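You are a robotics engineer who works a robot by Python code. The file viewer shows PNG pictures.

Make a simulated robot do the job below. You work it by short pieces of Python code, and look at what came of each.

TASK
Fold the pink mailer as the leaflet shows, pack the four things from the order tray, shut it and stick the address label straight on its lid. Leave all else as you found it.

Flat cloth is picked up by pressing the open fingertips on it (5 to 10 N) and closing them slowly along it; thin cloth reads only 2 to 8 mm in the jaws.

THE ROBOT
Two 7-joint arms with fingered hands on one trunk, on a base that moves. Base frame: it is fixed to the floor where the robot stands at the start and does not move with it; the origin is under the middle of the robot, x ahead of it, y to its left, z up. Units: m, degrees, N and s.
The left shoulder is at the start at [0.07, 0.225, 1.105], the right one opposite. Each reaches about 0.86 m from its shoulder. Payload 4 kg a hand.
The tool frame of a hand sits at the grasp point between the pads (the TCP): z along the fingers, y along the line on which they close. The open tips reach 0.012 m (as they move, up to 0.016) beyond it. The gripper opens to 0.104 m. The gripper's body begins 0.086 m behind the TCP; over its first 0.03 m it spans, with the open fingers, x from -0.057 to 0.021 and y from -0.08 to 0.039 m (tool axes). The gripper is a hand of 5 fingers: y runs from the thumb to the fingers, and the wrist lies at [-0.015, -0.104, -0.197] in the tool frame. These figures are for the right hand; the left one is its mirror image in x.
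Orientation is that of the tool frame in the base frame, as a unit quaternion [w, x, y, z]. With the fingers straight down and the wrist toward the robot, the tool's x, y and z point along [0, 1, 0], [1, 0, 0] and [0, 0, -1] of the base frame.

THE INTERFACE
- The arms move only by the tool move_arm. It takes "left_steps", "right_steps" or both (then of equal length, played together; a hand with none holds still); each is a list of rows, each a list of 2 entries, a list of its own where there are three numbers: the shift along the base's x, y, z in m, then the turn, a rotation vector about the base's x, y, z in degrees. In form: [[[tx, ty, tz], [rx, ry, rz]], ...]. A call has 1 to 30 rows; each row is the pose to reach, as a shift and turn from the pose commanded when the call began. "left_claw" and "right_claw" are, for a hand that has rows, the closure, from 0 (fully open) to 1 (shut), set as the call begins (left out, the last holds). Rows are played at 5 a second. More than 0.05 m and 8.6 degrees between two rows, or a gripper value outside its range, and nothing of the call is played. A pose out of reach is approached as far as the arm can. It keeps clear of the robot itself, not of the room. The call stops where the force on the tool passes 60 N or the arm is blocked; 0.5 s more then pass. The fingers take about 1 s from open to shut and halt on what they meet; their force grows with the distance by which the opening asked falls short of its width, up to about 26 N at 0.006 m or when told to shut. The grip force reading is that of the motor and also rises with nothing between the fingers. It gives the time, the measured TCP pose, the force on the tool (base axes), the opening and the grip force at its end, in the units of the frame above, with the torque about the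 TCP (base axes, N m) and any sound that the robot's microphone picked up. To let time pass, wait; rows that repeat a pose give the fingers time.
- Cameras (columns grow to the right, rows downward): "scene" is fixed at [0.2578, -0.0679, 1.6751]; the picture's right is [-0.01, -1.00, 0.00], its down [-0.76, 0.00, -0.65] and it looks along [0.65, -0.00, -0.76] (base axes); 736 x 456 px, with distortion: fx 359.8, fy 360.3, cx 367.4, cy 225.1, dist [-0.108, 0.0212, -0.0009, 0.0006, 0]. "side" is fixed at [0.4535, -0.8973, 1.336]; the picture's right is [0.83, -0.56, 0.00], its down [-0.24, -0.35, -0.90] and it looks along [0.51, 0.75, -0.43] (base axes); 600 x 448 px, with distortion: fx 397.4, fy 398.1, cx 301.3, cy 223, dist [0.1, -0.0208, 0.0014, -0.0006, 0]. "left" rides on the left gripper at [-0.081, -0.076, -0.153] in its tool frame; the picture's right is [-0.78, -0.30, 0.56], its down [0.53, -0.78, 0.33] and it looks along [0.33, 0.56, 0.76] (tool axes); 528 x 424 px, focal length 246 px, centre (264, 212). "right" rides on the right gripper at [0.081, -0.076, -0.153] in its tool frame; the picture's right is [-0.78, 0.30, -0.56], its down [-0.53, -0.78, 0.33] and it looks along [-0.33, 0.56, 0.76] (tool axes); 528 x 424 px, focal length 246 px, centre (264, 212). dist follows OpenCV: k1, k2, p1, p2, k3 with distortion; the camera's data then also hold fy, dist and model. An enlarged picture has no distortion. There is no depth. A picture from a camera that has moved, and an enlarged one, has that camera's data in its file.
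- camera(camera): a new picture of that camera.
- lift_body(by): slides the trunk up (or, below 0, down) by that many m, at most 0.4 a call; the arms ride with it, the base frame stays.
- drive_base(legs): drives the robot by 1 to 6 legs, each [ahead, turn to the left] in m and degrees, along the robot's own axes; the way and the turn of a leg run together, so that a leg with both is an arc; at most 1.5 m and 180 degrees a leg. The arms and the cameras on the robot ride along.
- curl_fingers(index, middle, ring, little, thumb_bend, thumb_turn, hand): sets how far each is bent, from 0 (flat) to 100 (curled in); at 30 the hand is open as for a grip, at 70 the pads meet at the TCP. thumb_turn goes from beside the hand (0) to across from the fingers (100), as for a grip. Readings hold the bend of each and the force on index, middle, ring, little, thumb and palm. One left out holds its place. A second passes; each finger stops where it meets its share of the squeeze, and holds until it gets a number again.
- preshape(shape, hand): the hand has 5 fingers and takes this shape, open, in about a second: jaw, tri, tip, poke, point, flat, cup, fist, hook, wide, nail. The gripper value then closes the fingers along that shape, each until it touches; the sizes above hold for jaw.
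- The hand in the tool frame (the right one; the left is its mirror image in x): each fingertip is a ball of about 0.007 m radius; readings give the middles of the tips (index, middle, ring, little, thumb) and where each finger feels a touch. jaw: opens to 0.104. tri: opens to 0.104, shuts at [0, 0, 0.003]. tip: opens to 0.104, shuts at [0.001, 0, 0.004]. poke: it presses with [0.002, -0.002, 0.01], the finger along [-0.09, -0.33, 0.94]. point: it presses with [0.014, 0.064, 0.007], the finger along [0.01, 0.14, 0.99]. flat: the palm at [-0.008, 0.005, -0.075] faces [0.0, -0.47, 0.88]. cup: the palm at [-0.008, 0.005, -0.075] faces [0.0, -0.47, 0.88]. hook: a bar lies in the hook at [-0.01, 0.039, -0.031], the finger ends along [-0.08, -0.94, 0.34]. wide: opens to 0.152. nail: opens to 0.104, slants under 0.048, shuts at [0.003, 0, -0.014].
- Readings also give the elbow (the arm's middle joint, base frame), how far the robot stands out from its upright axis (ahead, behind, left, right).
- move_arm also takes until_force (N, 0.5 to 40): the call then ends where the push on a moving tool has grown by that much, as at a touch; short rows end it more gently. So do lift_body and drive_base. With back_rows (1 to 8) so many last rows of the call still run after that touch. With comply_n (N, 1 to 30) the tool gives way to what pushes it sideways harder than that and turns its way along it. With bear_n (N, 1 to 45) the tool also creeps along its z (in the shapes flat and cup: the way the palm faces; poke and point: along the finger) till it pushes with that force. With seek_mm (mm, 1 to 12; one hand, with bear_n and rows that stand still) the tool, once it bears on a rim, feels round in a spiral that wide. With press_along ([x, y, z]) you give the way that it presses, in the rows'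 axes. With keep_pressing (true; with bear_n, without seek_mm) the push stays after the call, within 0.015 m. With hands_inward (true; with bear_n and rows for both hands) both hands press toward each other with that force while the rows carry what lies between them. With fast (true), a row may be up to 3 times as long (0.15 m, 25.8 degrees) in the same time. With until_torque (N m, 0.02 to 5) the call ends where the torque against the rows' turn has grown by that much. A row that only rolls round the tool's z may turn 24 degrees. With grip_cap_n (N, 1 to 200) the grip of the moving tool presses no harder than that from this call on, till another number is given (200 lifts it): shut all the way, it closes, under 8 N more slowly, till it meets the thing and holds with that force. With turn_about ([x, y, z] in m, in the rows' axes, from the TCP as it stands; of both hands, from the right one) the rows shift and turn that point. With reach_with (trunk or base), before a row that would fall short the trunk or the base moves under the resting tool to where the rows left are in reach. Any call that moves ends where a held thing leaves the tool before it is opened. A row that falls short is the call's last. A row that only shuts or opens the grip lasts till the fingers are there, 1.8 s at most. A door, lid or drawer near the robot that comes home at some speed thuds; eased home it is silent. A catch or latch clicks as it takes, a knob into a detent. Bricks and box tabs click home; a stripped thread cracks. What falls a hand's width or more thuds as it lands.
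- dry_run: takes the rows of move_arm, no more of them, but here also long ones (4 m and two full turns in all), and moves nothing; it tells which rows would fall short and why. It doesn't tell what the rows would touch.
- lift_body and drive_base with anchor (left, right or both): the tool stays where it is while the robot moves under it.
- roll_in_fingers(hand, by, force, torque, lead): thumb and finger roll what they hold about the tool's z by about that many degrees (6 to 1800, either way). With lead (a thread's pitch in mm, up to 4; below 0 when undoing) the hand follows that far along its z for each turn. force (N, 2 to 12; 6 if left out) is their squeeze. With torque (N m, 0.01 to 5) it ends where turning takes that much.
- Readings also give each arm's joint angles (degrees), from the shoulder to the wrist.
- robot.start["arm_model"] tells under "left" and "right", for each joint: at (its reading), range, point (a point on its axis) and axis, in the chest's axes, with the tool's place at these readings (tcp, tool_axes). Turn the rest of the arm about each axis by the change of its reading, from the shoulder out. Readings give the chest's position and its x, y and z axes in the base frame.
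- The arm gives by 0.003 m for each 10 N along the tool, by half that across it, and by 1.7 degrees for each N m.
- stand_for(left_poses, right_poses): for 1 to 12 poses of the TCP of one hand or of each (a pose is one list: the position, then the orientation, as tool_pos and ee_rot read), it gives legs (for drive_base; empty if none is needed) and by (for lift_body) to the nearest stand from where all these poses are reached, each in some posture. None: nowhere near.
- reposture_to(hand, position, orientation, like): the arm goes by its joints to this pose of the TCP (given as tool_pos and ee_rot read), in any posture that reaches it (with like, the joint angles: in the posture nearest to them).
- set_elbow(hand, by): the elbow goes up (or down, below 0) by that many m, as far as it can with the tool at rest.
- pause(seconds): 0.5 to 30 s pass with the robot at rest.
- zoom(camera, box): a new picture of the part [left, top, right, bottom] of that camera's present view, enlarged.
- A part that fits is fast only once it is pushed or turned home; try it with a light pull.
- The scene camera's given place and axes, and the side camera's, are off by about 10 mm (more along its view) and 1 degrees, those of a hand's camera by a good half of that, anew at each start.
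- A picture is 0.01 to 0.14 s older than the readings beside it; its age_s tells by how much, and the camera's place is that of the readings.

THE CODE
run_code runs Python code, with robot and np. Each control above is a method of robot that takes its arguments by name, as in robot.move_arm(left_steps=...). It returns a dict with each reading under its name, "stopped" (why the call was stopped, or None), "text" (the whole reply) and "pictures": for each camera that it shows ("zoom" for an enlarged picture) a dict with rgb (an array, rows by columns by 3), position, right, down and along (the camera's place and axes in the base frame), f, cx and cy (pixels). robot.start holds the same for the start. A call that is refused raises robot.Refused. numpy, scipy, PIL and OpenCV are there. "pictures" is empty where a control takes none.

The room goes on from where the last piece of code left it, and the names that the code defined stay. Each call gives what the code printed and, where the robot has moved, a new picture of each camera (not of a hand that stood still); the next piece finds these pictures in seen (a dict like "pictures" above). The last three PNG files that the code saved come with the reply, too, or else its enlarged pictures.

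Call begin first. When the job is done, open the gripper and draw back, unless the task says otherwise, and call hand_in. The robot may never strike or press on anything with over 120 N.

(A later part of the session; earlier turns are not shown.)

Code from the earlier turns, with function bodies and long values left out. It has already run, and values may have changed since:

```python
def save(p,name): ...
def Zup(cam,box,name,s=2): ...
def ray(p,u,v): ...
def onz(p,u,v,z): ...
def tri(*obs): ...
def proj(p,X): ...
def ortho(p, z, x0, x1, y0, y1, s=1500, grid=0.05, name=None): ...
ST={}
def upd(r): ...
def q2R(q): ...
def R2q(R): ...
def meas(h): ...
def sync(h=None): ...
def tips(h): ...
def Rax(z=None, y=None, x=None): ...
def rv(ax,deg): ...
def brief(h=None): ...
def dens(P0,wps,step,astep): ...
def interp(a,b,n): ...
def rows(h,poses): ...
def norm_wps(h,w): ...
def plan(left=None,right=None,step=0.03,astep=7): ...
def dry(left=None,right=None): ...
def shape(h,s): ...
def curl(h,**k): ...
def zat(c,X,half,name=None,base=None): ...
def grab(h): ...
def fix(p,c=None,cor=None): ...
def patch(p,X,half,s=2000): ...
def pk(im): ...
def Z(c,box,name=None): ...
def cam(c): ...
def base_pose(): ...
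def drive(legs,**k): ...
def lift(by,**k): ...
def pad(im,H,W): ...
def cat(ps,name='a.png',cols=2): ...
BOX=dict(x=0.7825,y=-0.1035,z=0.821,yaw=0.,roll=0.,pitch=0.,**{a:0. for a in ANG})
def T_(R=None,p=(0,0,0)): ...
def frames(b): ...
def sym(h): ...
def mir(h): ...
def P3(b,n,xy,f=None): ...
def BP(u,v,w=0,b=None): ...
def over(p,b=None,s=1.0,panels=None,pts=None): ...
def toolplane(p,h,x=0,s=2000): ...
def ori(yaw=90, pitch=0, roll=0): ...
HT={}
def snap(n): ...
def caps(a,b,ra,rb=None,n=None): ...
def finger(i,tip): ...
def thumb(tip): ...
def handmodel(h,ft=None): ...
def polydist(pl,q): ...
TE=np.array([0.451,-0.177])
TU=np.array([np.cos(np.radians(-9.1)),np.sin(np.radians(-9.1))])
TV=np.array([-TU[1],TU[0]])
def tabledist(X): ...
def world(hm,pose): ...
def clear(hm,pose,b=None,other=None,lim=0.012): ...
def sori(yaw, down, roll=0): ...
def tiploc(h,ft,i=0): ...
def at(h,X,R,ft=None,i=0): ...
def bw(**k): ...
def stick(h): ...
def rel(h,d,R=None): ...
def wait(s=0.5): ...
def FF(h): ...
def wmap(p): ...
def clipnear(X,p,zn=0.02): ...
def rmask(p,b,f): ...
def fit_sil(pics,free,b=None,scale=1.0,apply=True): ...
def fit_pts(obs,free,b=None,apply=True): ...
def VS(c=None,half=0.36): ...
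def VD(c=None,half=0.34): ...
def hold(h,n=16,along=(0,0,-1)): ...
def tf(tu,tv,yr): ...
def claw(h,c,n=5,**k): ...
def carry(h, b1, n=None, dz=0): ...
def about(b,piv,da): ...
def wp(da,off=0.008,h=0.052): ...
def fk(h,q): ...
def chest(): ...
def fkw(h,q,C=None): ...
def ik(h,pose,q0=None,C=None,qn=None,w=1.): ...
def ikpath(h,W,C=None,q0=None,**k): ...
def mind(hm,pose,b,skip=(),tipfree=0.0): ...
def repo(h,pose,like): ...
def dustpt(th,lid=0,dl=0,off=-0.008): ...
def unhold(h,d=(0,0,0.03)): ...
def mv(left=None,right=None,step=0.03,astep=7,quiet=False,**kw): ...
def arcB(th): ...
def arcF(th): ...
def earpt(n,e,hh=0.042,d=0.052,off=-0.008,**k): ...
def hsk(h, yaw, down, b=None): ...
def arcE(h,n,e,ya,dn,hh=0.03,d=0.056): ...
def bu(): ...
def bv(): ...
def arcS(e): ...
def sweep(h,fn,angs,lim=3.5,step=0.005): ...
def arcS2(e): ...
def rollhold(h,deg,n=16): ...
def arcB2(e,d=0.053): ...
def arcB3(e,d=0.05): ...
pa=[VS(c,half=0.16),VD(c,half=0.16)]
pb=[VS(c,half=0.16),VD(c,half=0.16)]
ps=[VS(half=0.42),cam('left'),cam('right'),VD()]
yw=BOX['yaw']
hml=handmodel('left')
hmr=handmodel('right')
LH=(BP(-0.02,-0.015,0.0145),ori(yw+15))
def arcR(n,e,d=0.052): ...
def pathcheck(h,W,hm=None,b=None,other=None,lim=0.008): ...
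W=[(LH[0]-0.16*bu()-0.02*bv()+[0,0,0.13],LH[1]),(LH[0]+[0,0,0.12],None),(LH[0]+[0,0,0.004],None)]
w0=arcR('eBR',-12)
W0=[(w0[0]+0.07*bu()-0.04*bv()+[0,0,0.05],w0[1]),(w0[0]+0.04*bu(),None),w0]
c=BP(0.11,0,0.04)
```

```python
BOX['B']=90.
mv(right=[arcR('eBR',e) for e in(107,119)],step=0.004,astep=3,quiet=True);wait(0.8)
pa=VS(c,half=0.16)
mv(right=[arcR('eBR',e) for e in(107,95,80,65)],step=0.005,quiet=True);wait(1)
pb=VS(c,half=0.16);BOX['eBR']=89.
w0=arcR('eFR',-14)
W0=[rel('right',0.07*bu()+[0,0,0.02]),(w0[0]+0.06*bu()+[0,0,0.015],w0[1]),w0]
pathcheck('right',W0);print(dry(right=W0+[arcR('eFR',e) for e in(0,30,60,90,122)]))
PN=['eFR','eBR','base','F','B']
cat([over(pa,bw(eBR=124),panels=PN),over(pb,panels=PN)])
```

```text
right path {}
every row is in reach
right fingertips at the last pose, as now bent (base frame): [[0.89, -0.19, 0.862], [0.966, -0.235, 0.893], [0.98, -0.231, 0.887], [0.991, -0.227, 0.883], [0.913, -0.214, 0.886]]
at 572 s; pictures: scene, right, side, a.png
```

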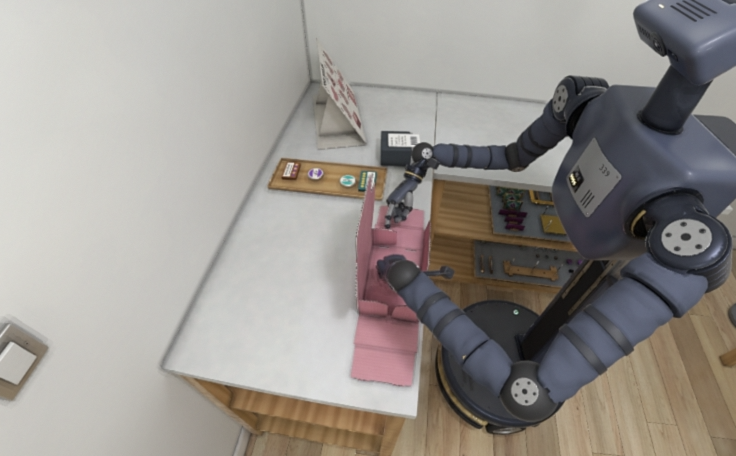

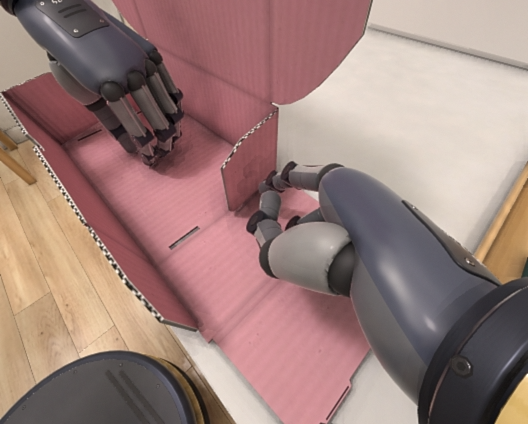

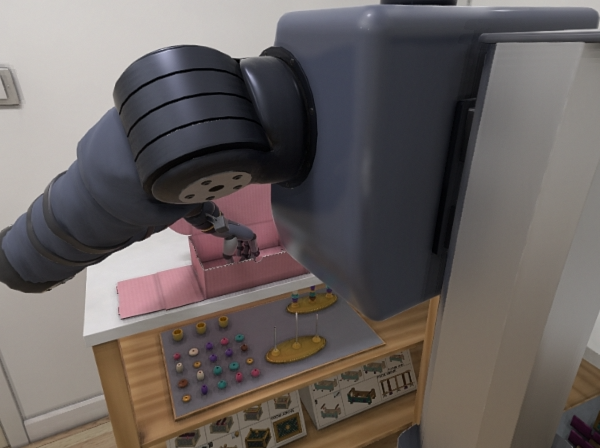

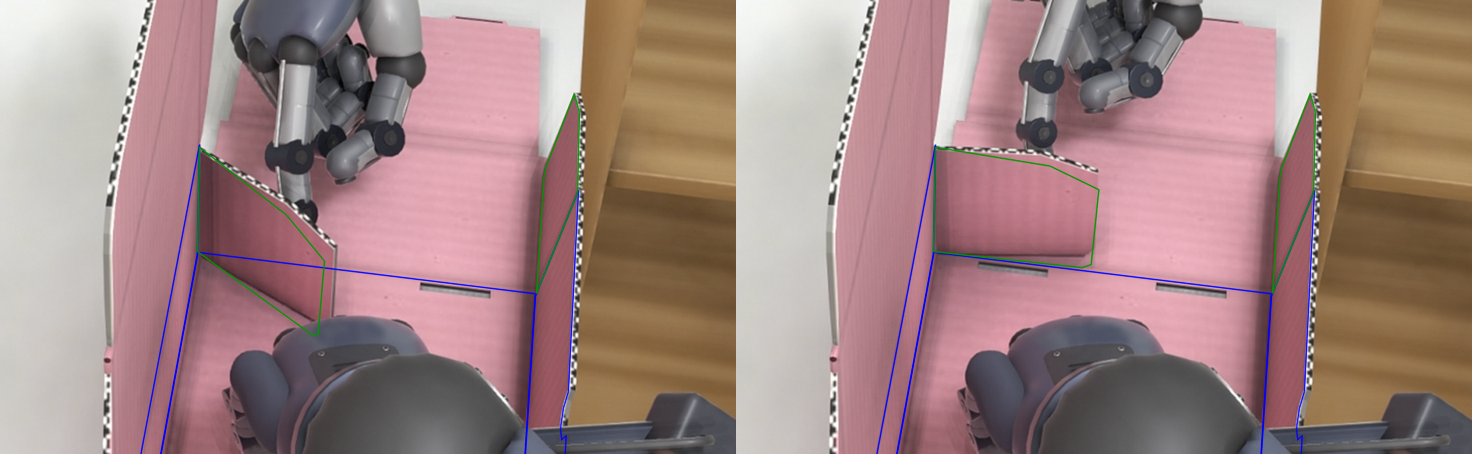

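```python
mv(right=[arcR('eBR',e) for e in(85,100,110,119,126)],step=0.004,astep=3,quiet=True);wait(0.5)
pa=VS(c,half=0.16)
mv(right=[arcR('eBR',e) for e in(117,107,95,80,65)],step=0.005,quiet=True);wait(1)
pb=VS(c,half=0.16)
W0=[rel('right',0.07*bu()+[0,0,0.02]),(w0[0]+0.06*bu()+[0,0,0.015],w0[1]),w0]
mv(right=W0[:2]);mv(right=W0[2],step=0.01)
ok=sweep('right',lambda e:arcR('eFR',e),[8,20])
BOX['F']=87.
if ok: ok=sweep('right',lambda e:arcR('eFR',e),[35,55,75,95])
cat([over(pa,bw(eBR=126),panels=PN),over(pb,panels=PN),over(VS(c,half=0.16),bw(eFR=95),panels=PN),over(cam('right'),bw(eFR=95),panels=PN)])
```

```text
right pos [ 1.0131 -0.3389  0.8611] err [0.  1.3 2.5] aerr 0.6 F [-0.2, 0.3, 0.8] w 0.0959 ff [0.0, 0.0, 0.1, 0.1, 0.0, 0.0] q [-40.8, 18.4, 17.3, 130.5, 60.6, -53.2, 4.2]
right pos [ 0.9533 -0.3295  0.8449] err [-0.5  1.4  1.3] aerr 0.6 F [0.6, -0.1, -0.2] w 0.0959 ff [0.1, 0.0, 0.0, 0.0, 0.0, 0.0] q [-37.2, 12.5, 6.7, 130.6, 46.6, -52.2, 8.7]
8 [ 1.2 -0.8 -1. ] 0.5 | 20 [ 0.3 -1.1 -1.1] 1.0 | 
35 [-0.4 -1.4 -0.4] 1.4 | 55 [ 1.3 -0.3  0.1] 0.9 | 75 [ 0.4  0.4 -0.4] 0.8 | 95 [ 1.  -0.6 -0.8] 0.9 |
at 594 s; pictures: scene, right, side, a.png
```

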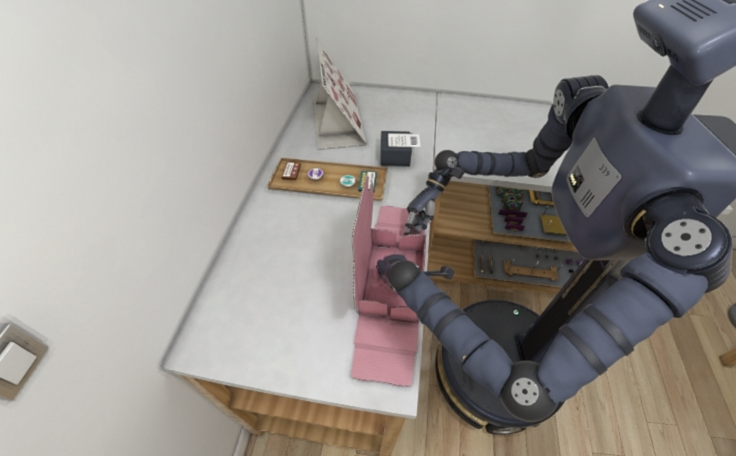

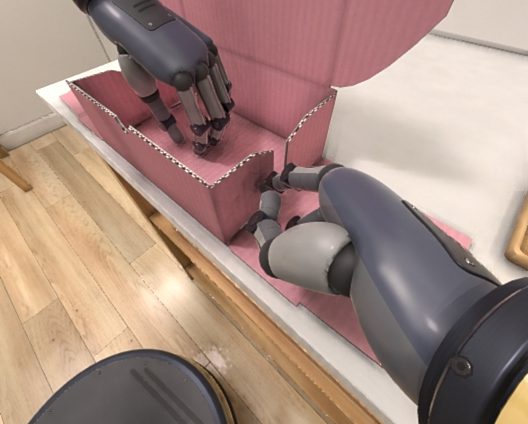

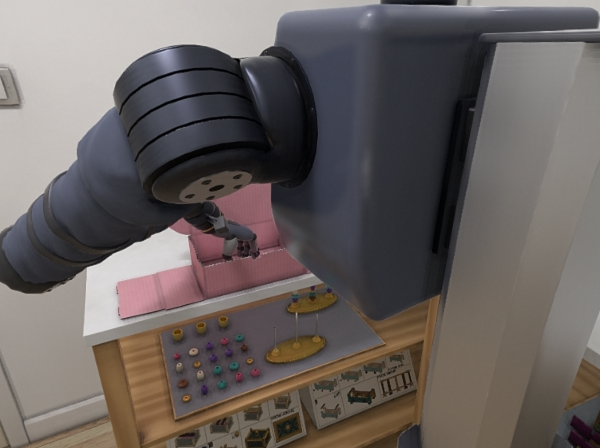

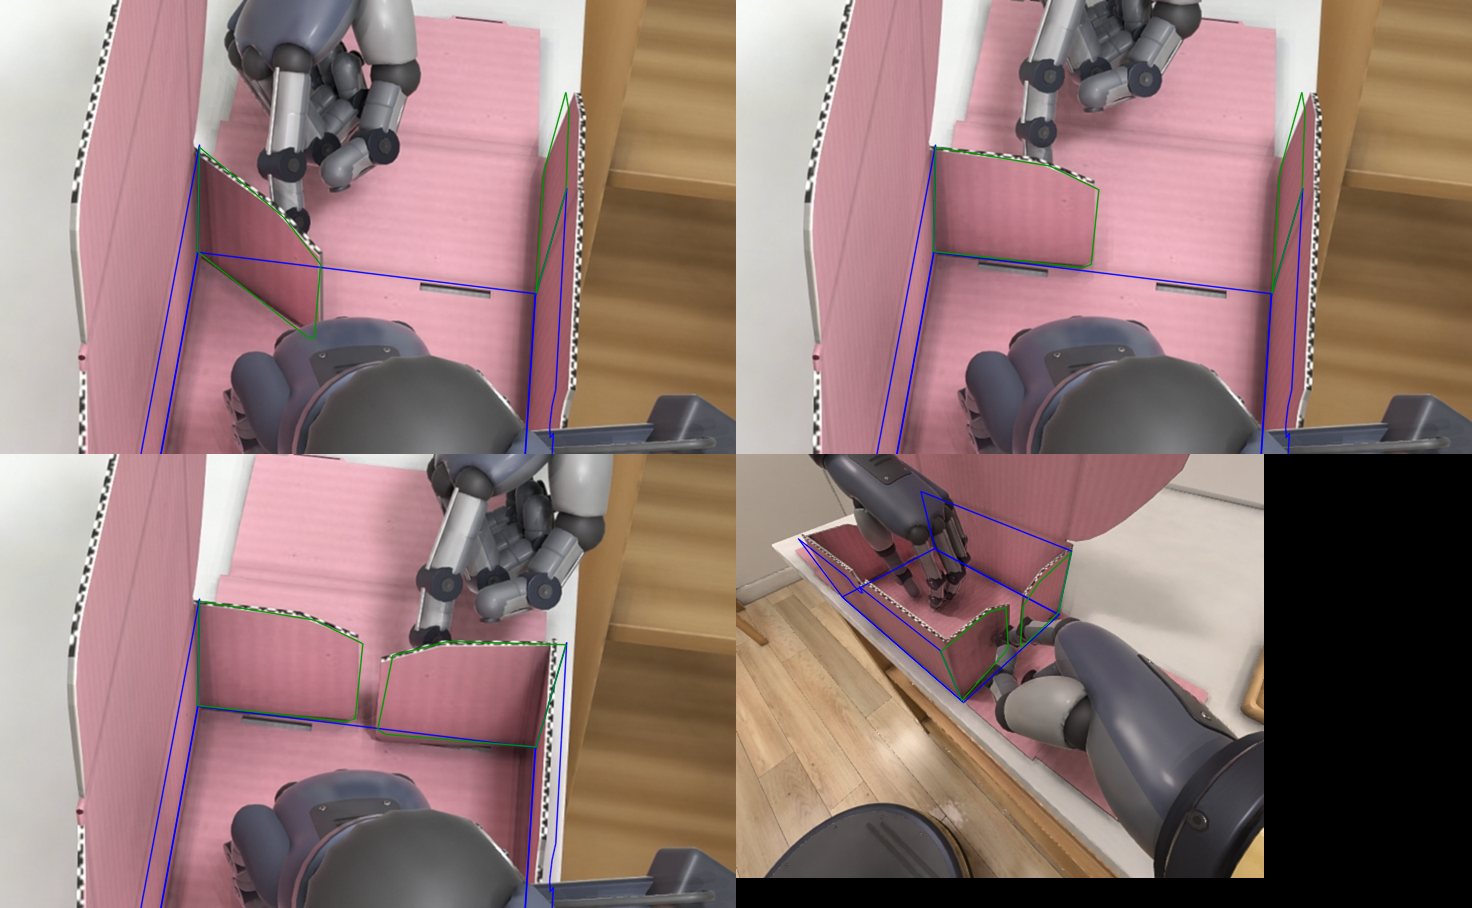

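```python
BOX.update(F=90.,eBR=87.,B=89.)
mv(right=[arcR('eFR',e) for e in(105,115,124)],step=0.004,astep=3,quiet=True);wait(0.5)
pa=VS(c,half=0.16)
mv(right=[arcR('eFR',e) for e in(115,105,95,80,65)],step=0.005,quiet=True);wait(1)
BOX['eFR']=89.
pb=VS(c,half=0.16)
cat([over(pa,bw(eFR=125),panels=PN),over(pb,panels=PN),over(VS(BP(-0.11,0,0.04),half=0.16),panels=['eFL','eBL','base','F','B']),over(cam('left'),panels=PN)])
```

```text
at 600 s; pictures: scene, right, side, a.png
```

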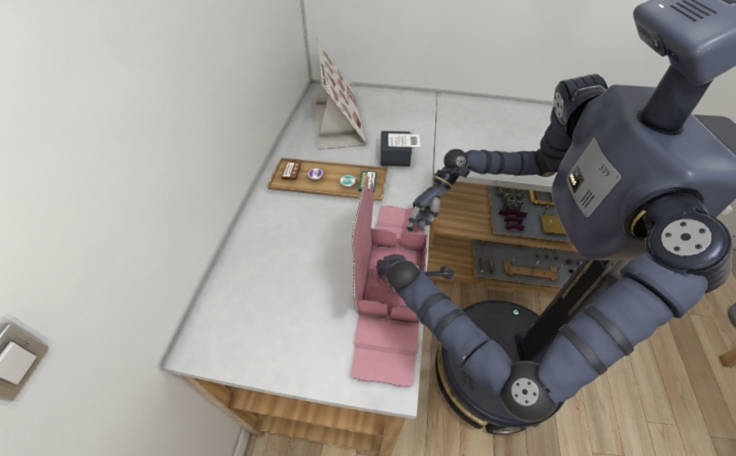

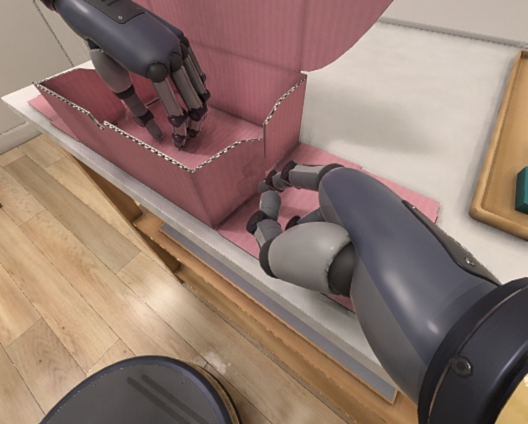

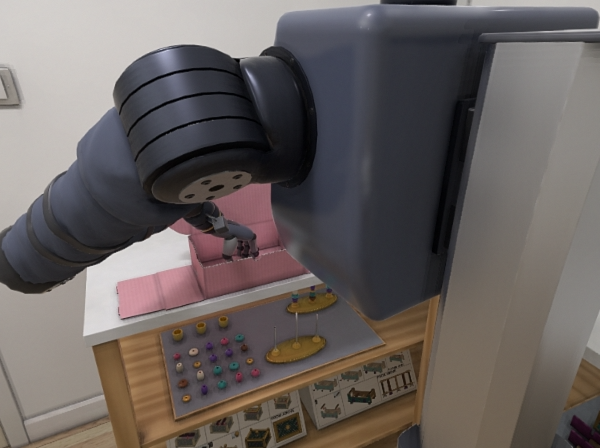

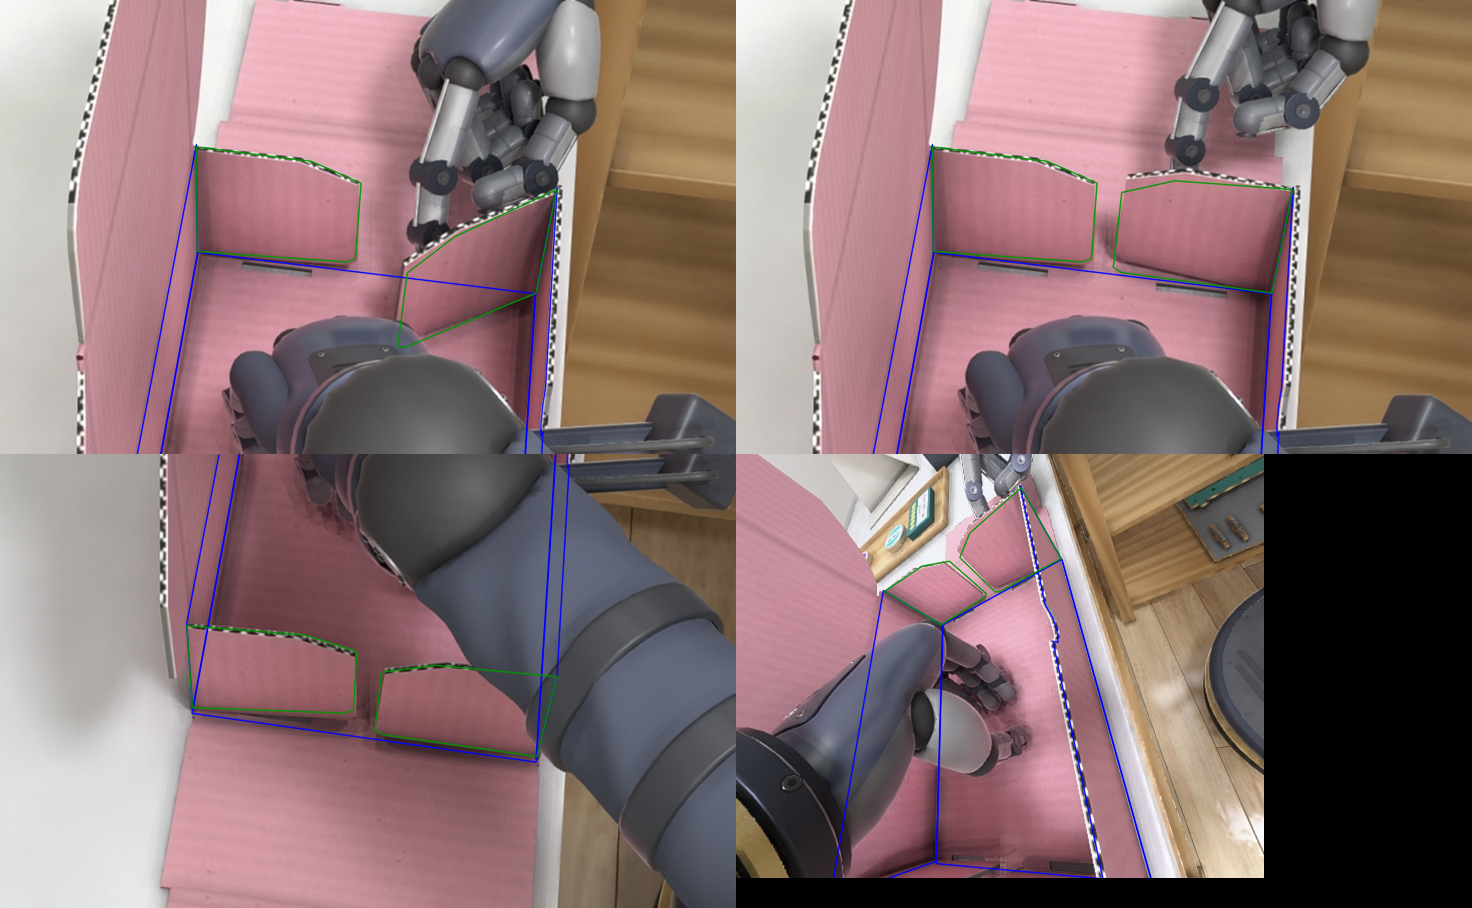

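```python
def arcR2(e): return at('right',earpt('eFR',e,0.034,0.052),hsk('right',-36,52),HT['point'])
print(clear(hmr,arcR2(130),bw(eFR=130),(hml,meas('left'))))
mv(right=[arcR2(e) for e in(70,85,100,112,122,130)],step=0.004,astep=3,quiet=True);wait(0.5)
pa=VS(c,half=0.16)
mv(right=[arcR2(e) for e in(120,108,95,80,65)],step=0.005,quiet=True);wait(1)
mv(right=rel('right',0.06*bu()+[0,0,0.04]),quiet=True)
pb=VS(c,half=0.16)
cat([over(pa,bw(eFR=129),panels=PN),over(pb,panels=PN)])
```

```text
{'eFR': 'index -0'}
at 611 s; pictures: scene, right, left, side, a.png
```

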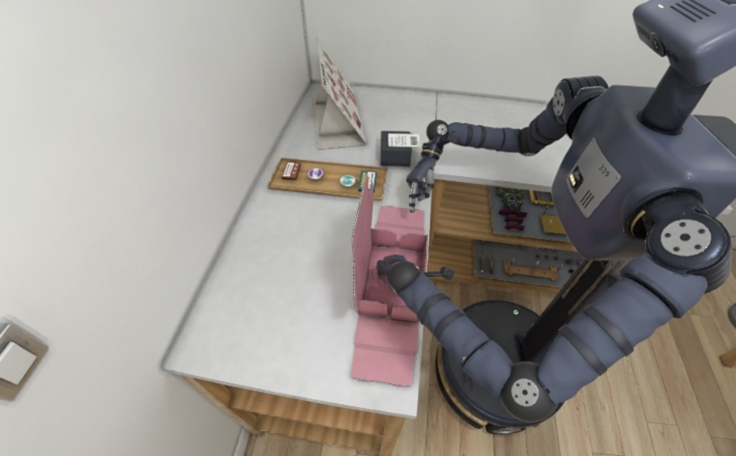

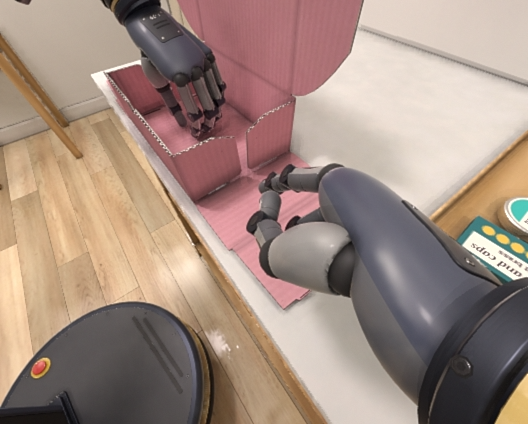

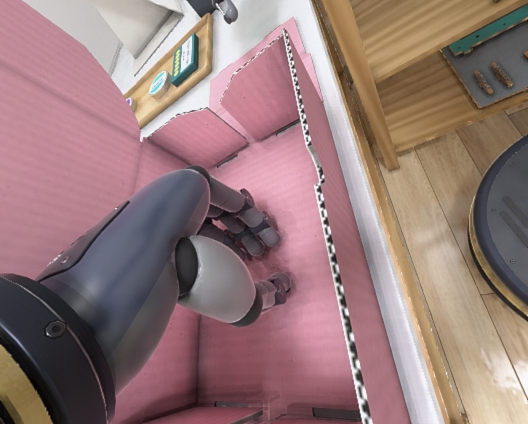

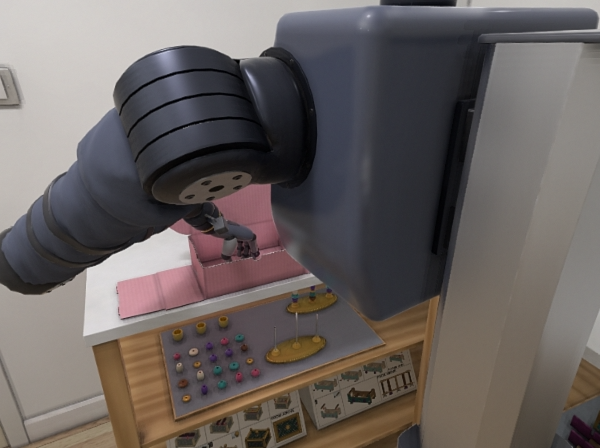

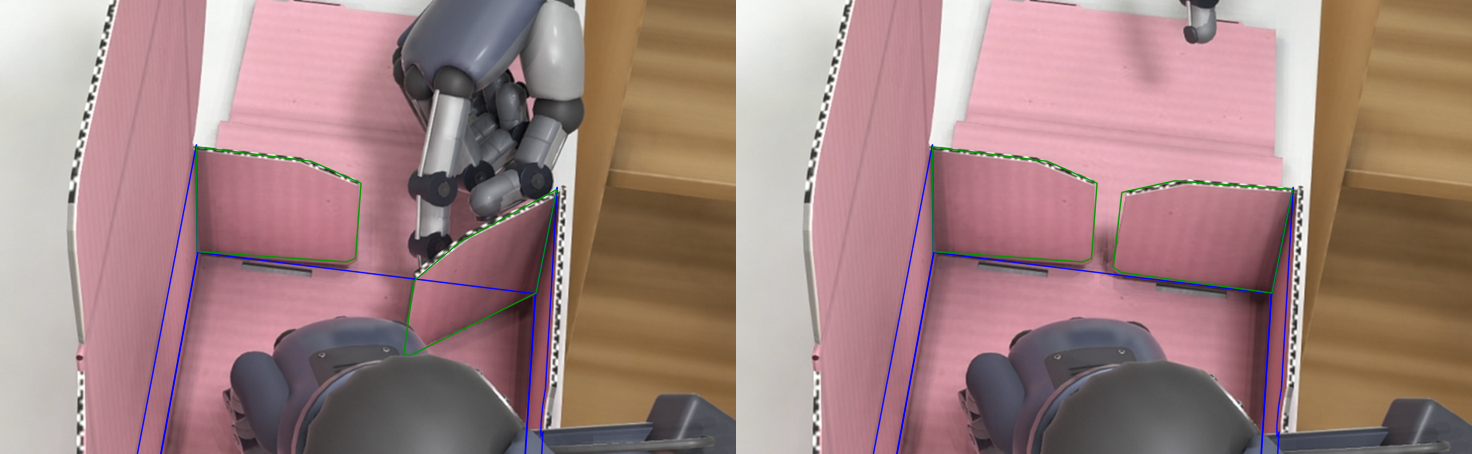

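```python
BOX.update(F=89.,eFR=89.,eBL=95.,Lid=-3.)
mv(right=rel('right',0.03*bu()+[0,0,0.06]),quiet=True)
def drag(h,d,n=5):
    return mv(**{h:[(None,None)]*3+[rel(h,d)]+[(None,None)]*2},step=0.005,bear_n=n,keep_pressing=True,press_along=[0,0,-1])
p0=meas('left')[0]
drag('left',-0.022*bv());print(meas('left')[0]-p0)
ps=[VS(half=0.42),cam('left'),cam('right'),VD()]
b0=dict(BOX);fit_sil(ps,['x','y','yaw'],bw(y=BOX['y']-0.012));print(BOX['x']-b0['x'],BOX['y']-b0['y'])
fit_sil(ps,['F','B','Lid'])
cat([over(p) for p in ps])
```

```text
left pos [ 0.7757 -0.1723  0.8349] err [0. 0. 0.] aerr 0.0 F [-0.9, 2.4, 6.8] w 0.0209 ff [0.0, 0.0, 0.0, 0.0, 6.0, 0.1] q [48.7, 31.3, -73.2, 93.5, 73.7, -52.7, -32.1]
[-0.005  -0.0213  0.0005]
fit {'x': 0.8028, 'y': -0.1418, 'yaw': -8.7}
0.0010000000000000009 0.0
fit {'F': 88.0, 'B': 88.2, 'Lid': -0.8}
at 615 s; pictures: scene, right, left, side, a.png
```

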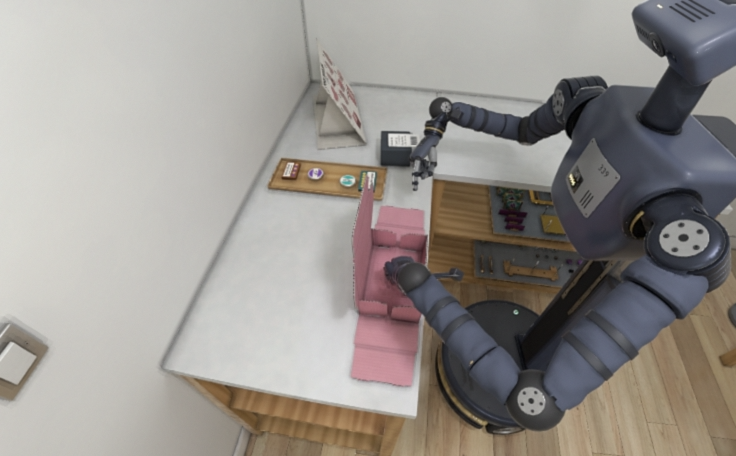

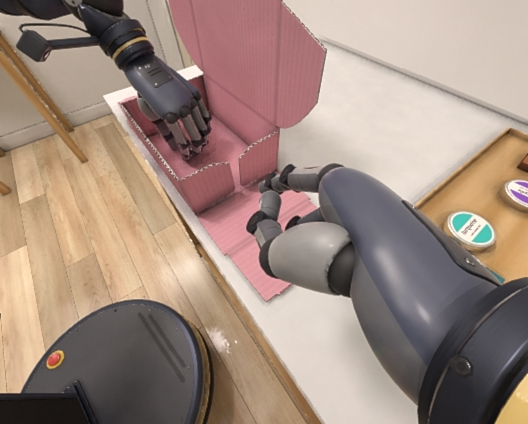

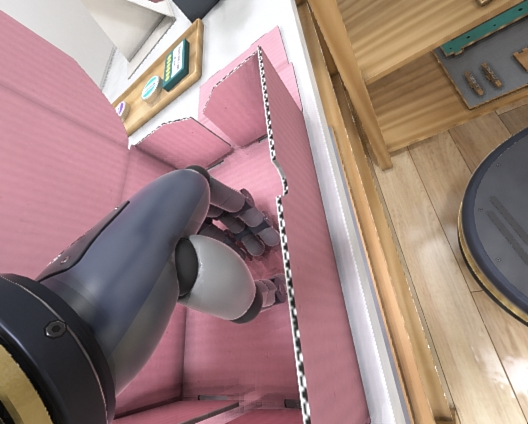

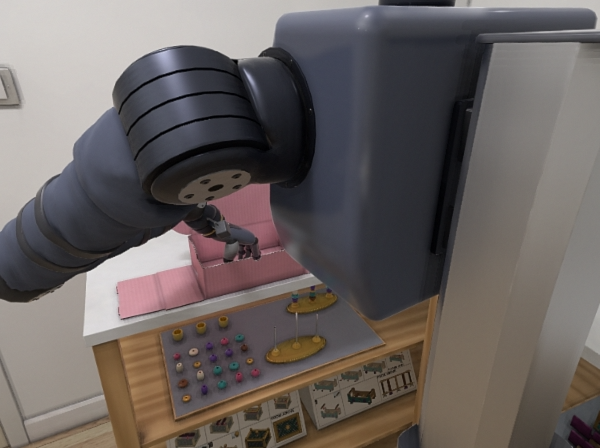

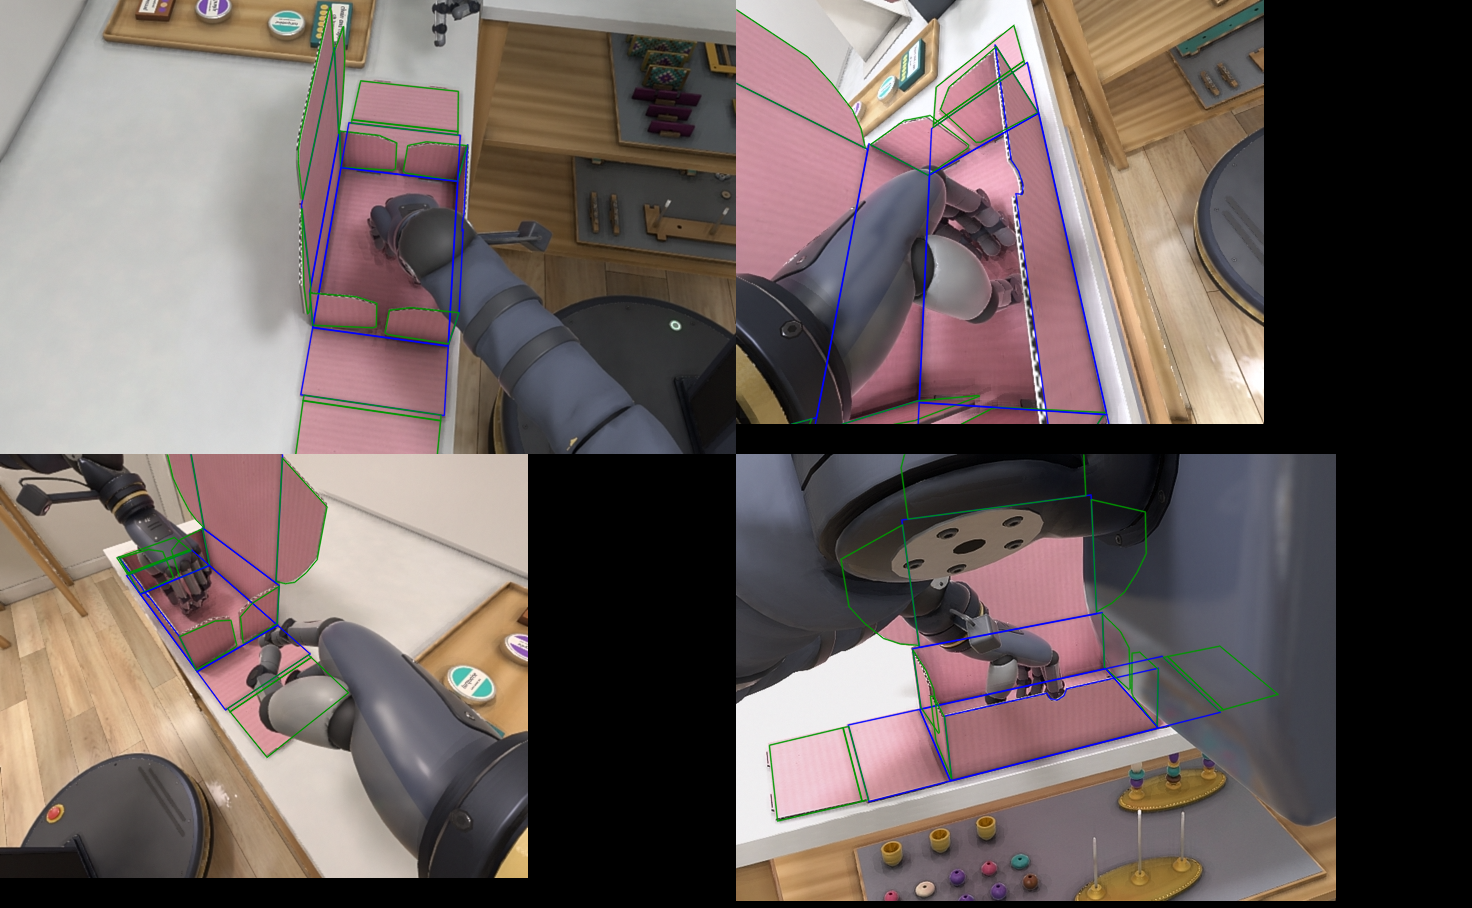

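```python
BOX.update(x=0.802,y=-0.1418,yaw=-9.0);yw=BOX['yaw']
unhold('left',[0,0,0.016]+0.01*bv());print(tips('left')-BP(0,0))
hml=handmodel('left')
Rp=rv(bu(),-16)*ori(yw+0)
def lp(v): return at('left',BP(0.012,v,0.0155),Rp)
print(clear(hml,lp(-0.068)))
mv(left=lp(-0.05),step=0.01,astep=4)
mv(left=lp(-0.068-0.025),step=0.004)
ps=[VS(half=0.42),cam('left'),cam('right'),VD()]
b0=dict(BOX);fit_sil(ps,['x','y','yaw'],bw(y=BOX['y']-0.022));print(BOX['x']-b0['x'],BOX['y']-b0['y'])
fit_sil(ps,['F','B','Lid'])
cat([over(p) for p in ps])
```

```text
[[-0.0069 -0.0257  0.0235]
 [-0.0089 -0.009   0.0236]
 [-0.0094  0.0072  0.026 ]
 [-0.0093  0.0228  0.0395]
 [-0.0442 -0.0236  0.0238]]
{'base': 'ring 1', 'F': 'index 2', 'table': 'ring 3'}
left pos [ 0.7896 -0.1838  0.8401] err [-0.5 -0.4  1.6] aerr 0.4 F [0.1, -0.3, 0.3] w 0.0212 ff [0.1, 0.1, 0.7, 0.0, 0.1, 0.0] q [52.9, 20.7, -71.7, 73.5, 95.3, -71.4, -52.3]
left pos [ 0.7834 -0.2263  0.8393] err [-0.  -0.4  0.8] aerr 0.4 F [0.5, 1.0, 2.7] w 0.0199 ff [1.2, 0.0, 2.3, 0.1, 0.1, 0.1] q [50.4, 25.9, -73.7, 85.0, 93.1, -67.9, -46.4]
fit {'x': 0.8008, 'y': -0.1646, 'yaw': -9.3}
-0.0012499999999999734 -0.022749999999999992
fit {'F': 87.5, 'B': 88.2, 'Lid': -0.8}
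at 621 s; pictures: scene, left, side, a.png
```

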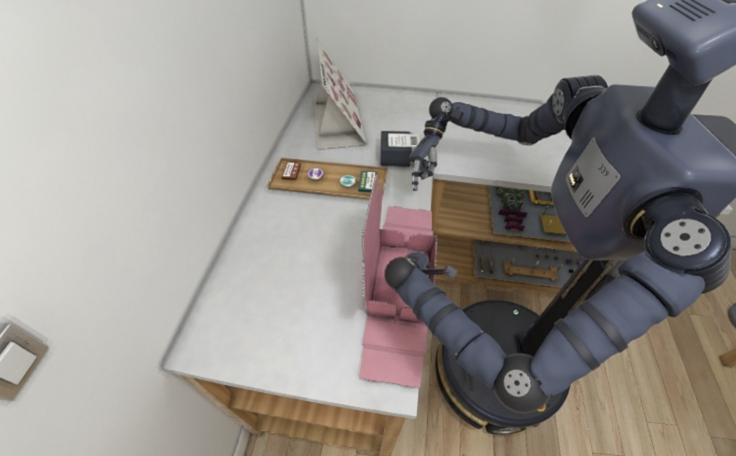

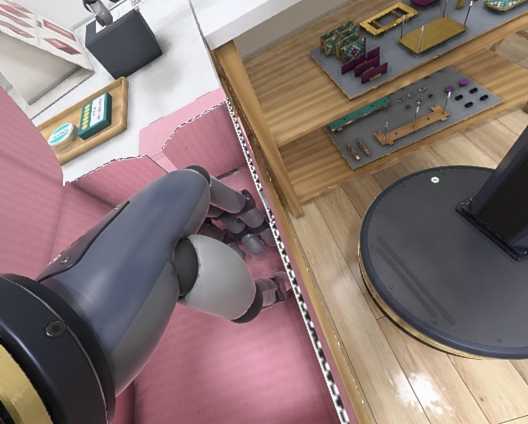

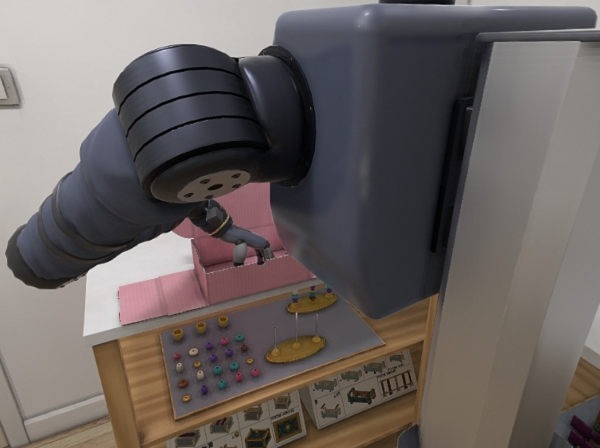

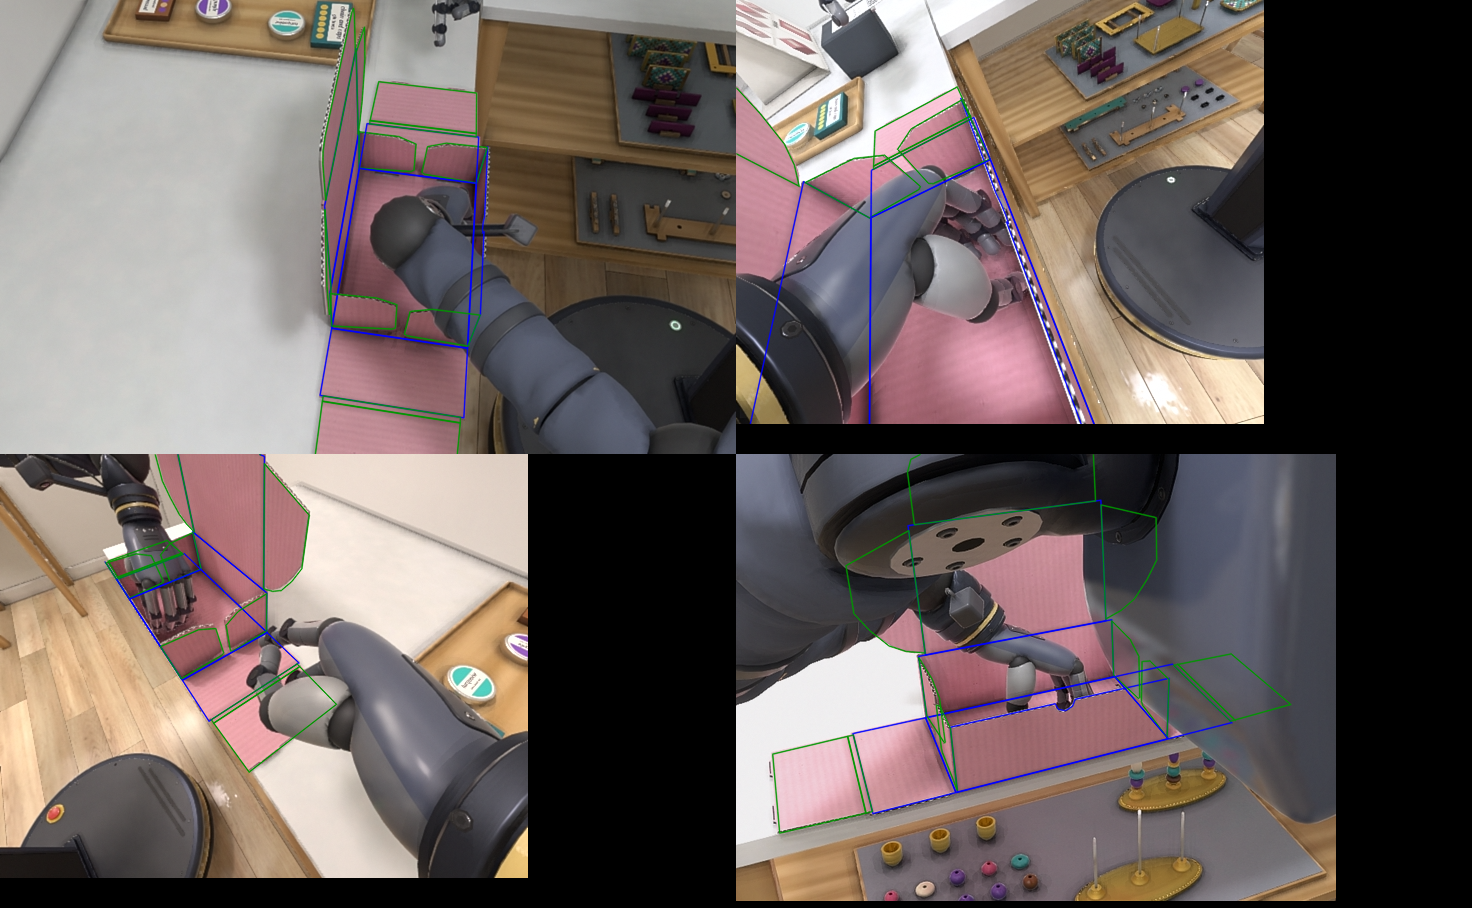

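```python
mv(left=[rel('left',[0,0,0.002]),rel('left',-0.027*bv()+[0,0,0.002])],step=0.004,quiet=True)
ps=[VS(half=0.42),cam('left'),cam('right'),VD()]
fit_sil(ps,['x','y','yaw'],bw(y=BOX['y']-0.027,x=BOX['x']-0.004));fit_sil(ps,['F','B','Lid']);yw=BOX['yaw']
def tuv(X): return np.round([(X[:2]-TE)@TU,(X[:2]-TE)@TV],4)
print('centre',tuv(BP(0,0)),'IR front',tuv(P3(BOX,'IR',[0.072,0.03])[0]),tuv(P3(BOX,'IR',[-0.072,0.03])[0]),'IL',tuv(P3(BOX,'IL',[-0.072,0.03])[0]))
LH=(BP(-0.04,-0.004,0.0145),ori(yw+12));print(clear(hml,LH))
mv(left=[rel('left',0.015*bv()+[0,0,0.008]),(LH[0]+[0,0,0.008],LH[1]),(LH[0]+[0,0,0.003],None)],step=0.012,astep=4,quiet=True);hold('left',16)
cat([over(p) for p in ps])
```

```text
fit {'x': 0.7973, 'y': -0.1895, 'yaw': -9.9}
fit {'F': 87.5, 'B': 88.2, 'Lid': -1.0}
centre [0.3439 0.0424] IR front [ 0.5748 -0.033 ] [0.5769 0.111 ] IL [ 0.1108 -0.0262]
{'base': 'index 3', 'table': 'index 5'}
left pos [ 0.7567 -0.1887  0.835 ] err [0. 0. 0.] aerr 0.0 F [-2.4, -3.0, 17.0] w 0.0199 ff [1.5, 0.0, 0.0, 0.0, 15.6, 0.0] q [47.2, 34.3, -72.3, 95.8, 76.4, -54.1, -37.2]
at 627 s; pictures: scene, left, side, a.png
```

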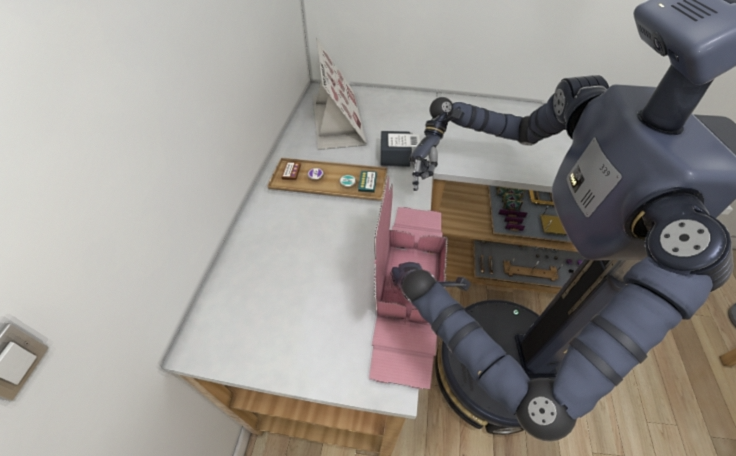

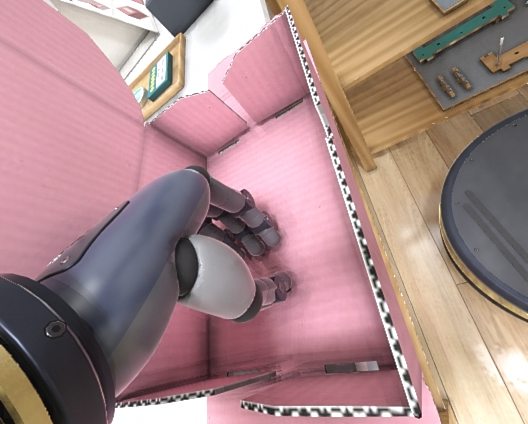

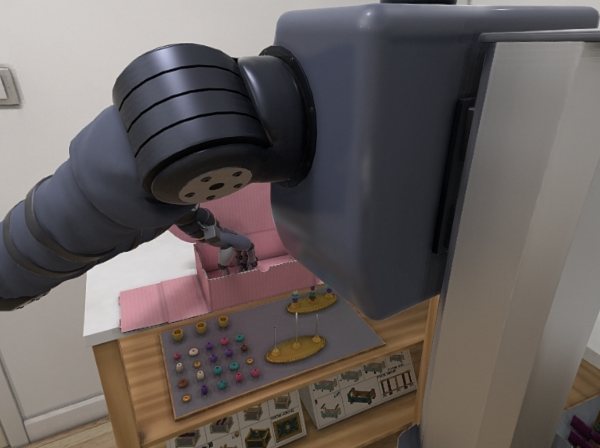

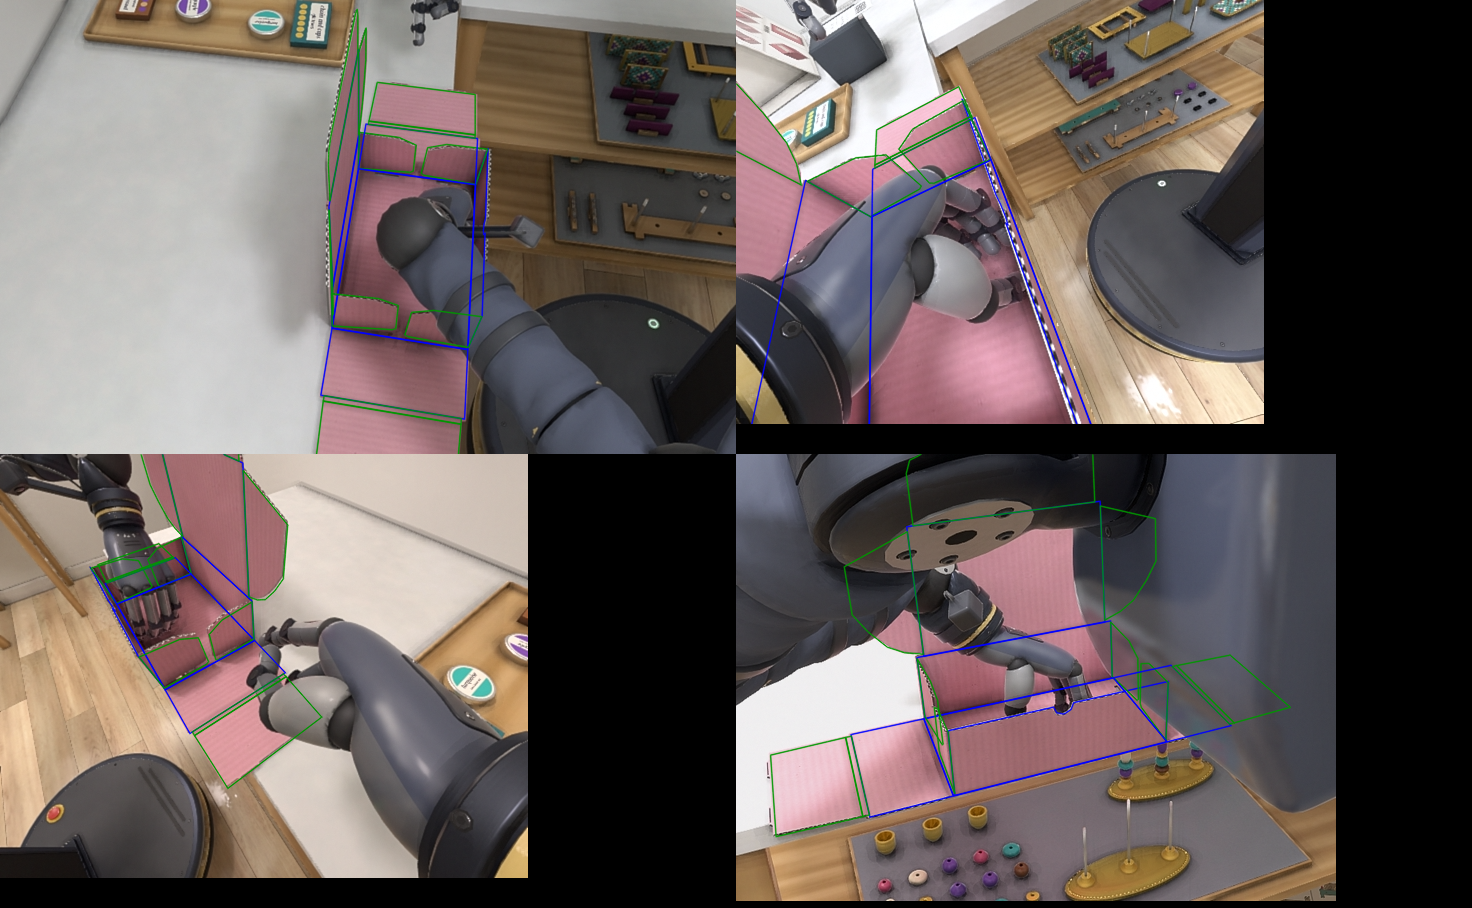

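```python
unhold('left',[0,0,0.02]);mv(left=rel('left',[0,0,0.10]),quiet=True)
drive([[-0.07,0]]);stick('right')
ps=[VS(half=0.42),cam('left'),cam('right'),VD()]
fit_sil(ps,['x','y','yaw','F','B','Lid']);yw=BOX['yaw']
LH=(BP(-0.04,-0.004,0.0145),ori(yw+14))
ikpath('left',[LH],q0=ST['left_joint angles'])
mv(left=(LH[0]+[0,0,0.12],LH[1]),quiet=True);mv(left=(LH[0]+[0,0,0.003],None),step=0.015,quiet=True);hold('left',16)
hmr=handmodel('right');hml=handmodel('left')
def arcSR(th): return at('right',P3(bw(SR=th,rR=np.clip(th,0,5),IR=np.clip(th,0,5)),'IR',[0.05,0.028,-0.008])[0],sori(yw+np.interp(th,[0,90],[105,100]),12),HT['stick'])
print(P3(BOX,'IR',[0.05,0.028,0])[0],tuv(P3(BOX,'IR',[0.05,0.028,0])[0]))
for th in(-9,0,30,60,88):print(th,clear(hmr,arcSR(th),bw(SR=max(th,0),rR=5*(th>0),IR=5*(th>0)),(hml,meas('left'))))
ikpath('right',[arcSR(t) for t in(-9,30,60,88)],q0=ST['right_joint angles'],qn=[0,30,-20,100,30,-30,20]);
```

```text
base [0.7881, -0.7116, 89.6] None [0.516, 0.27, 0.483, 0.52]
fit {'x': 0.796, 'y': -0.191, 'yaw': -10.1, 'F': 86.5, 'B': 88.0, 'Lid': -0.8}
left [ 48.  26. -64.  80.  79. -60. -48.] err 0.0 margin 49 elbow [ 0.44 -0.4   1.06]
left pos [ 0.7571 -0.188   0.8357] err [0. 0. 0.] aerr 0.0 F [-1.6, -0.5, 15.3] w 0.0204 ff [1.2, 0.0, 0.0, 0.1, 14.1, 0.0] q [50.5, 27.3, -68.7, 79.8, 81.6, -56.8, -46.6]
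[ 1.0137 -0.2806  0.821 ] [ 0.572  -0.0133]
-9 {'table': 'index 11'}
0 {'IR': 'index 3', 'table': 'index 11'}
30 {'IR': 'index 8'}
60 {'IR': 'index 8'}
88 {'SR': 'index 8', 'IR': 'index -0'}
right [-36.  12.  -2. 105.  16.  -2.  -7.] err 0.0 margin 30 elbow [ 1.08 -0.82  0.98]
right [-40.  12.  -2. 122.  -8. -16.  17.] err 0.0 margin 22 elbow [ 1.08 -0.84  1.  ]
right [-38.  13. -12. 130. -27. -29.  34.] err 0.0 margin 14 elbow [ 1.08 -0.83  0.99]
right [-30.  16. -28. 131. -44. -43.  47.] err 0.0 margin 13 elbow [ 1.09 -0.79  0.97]
at 640 s; pictures: scene, right, side, 642_zoom.png, 645_zoom.png
```

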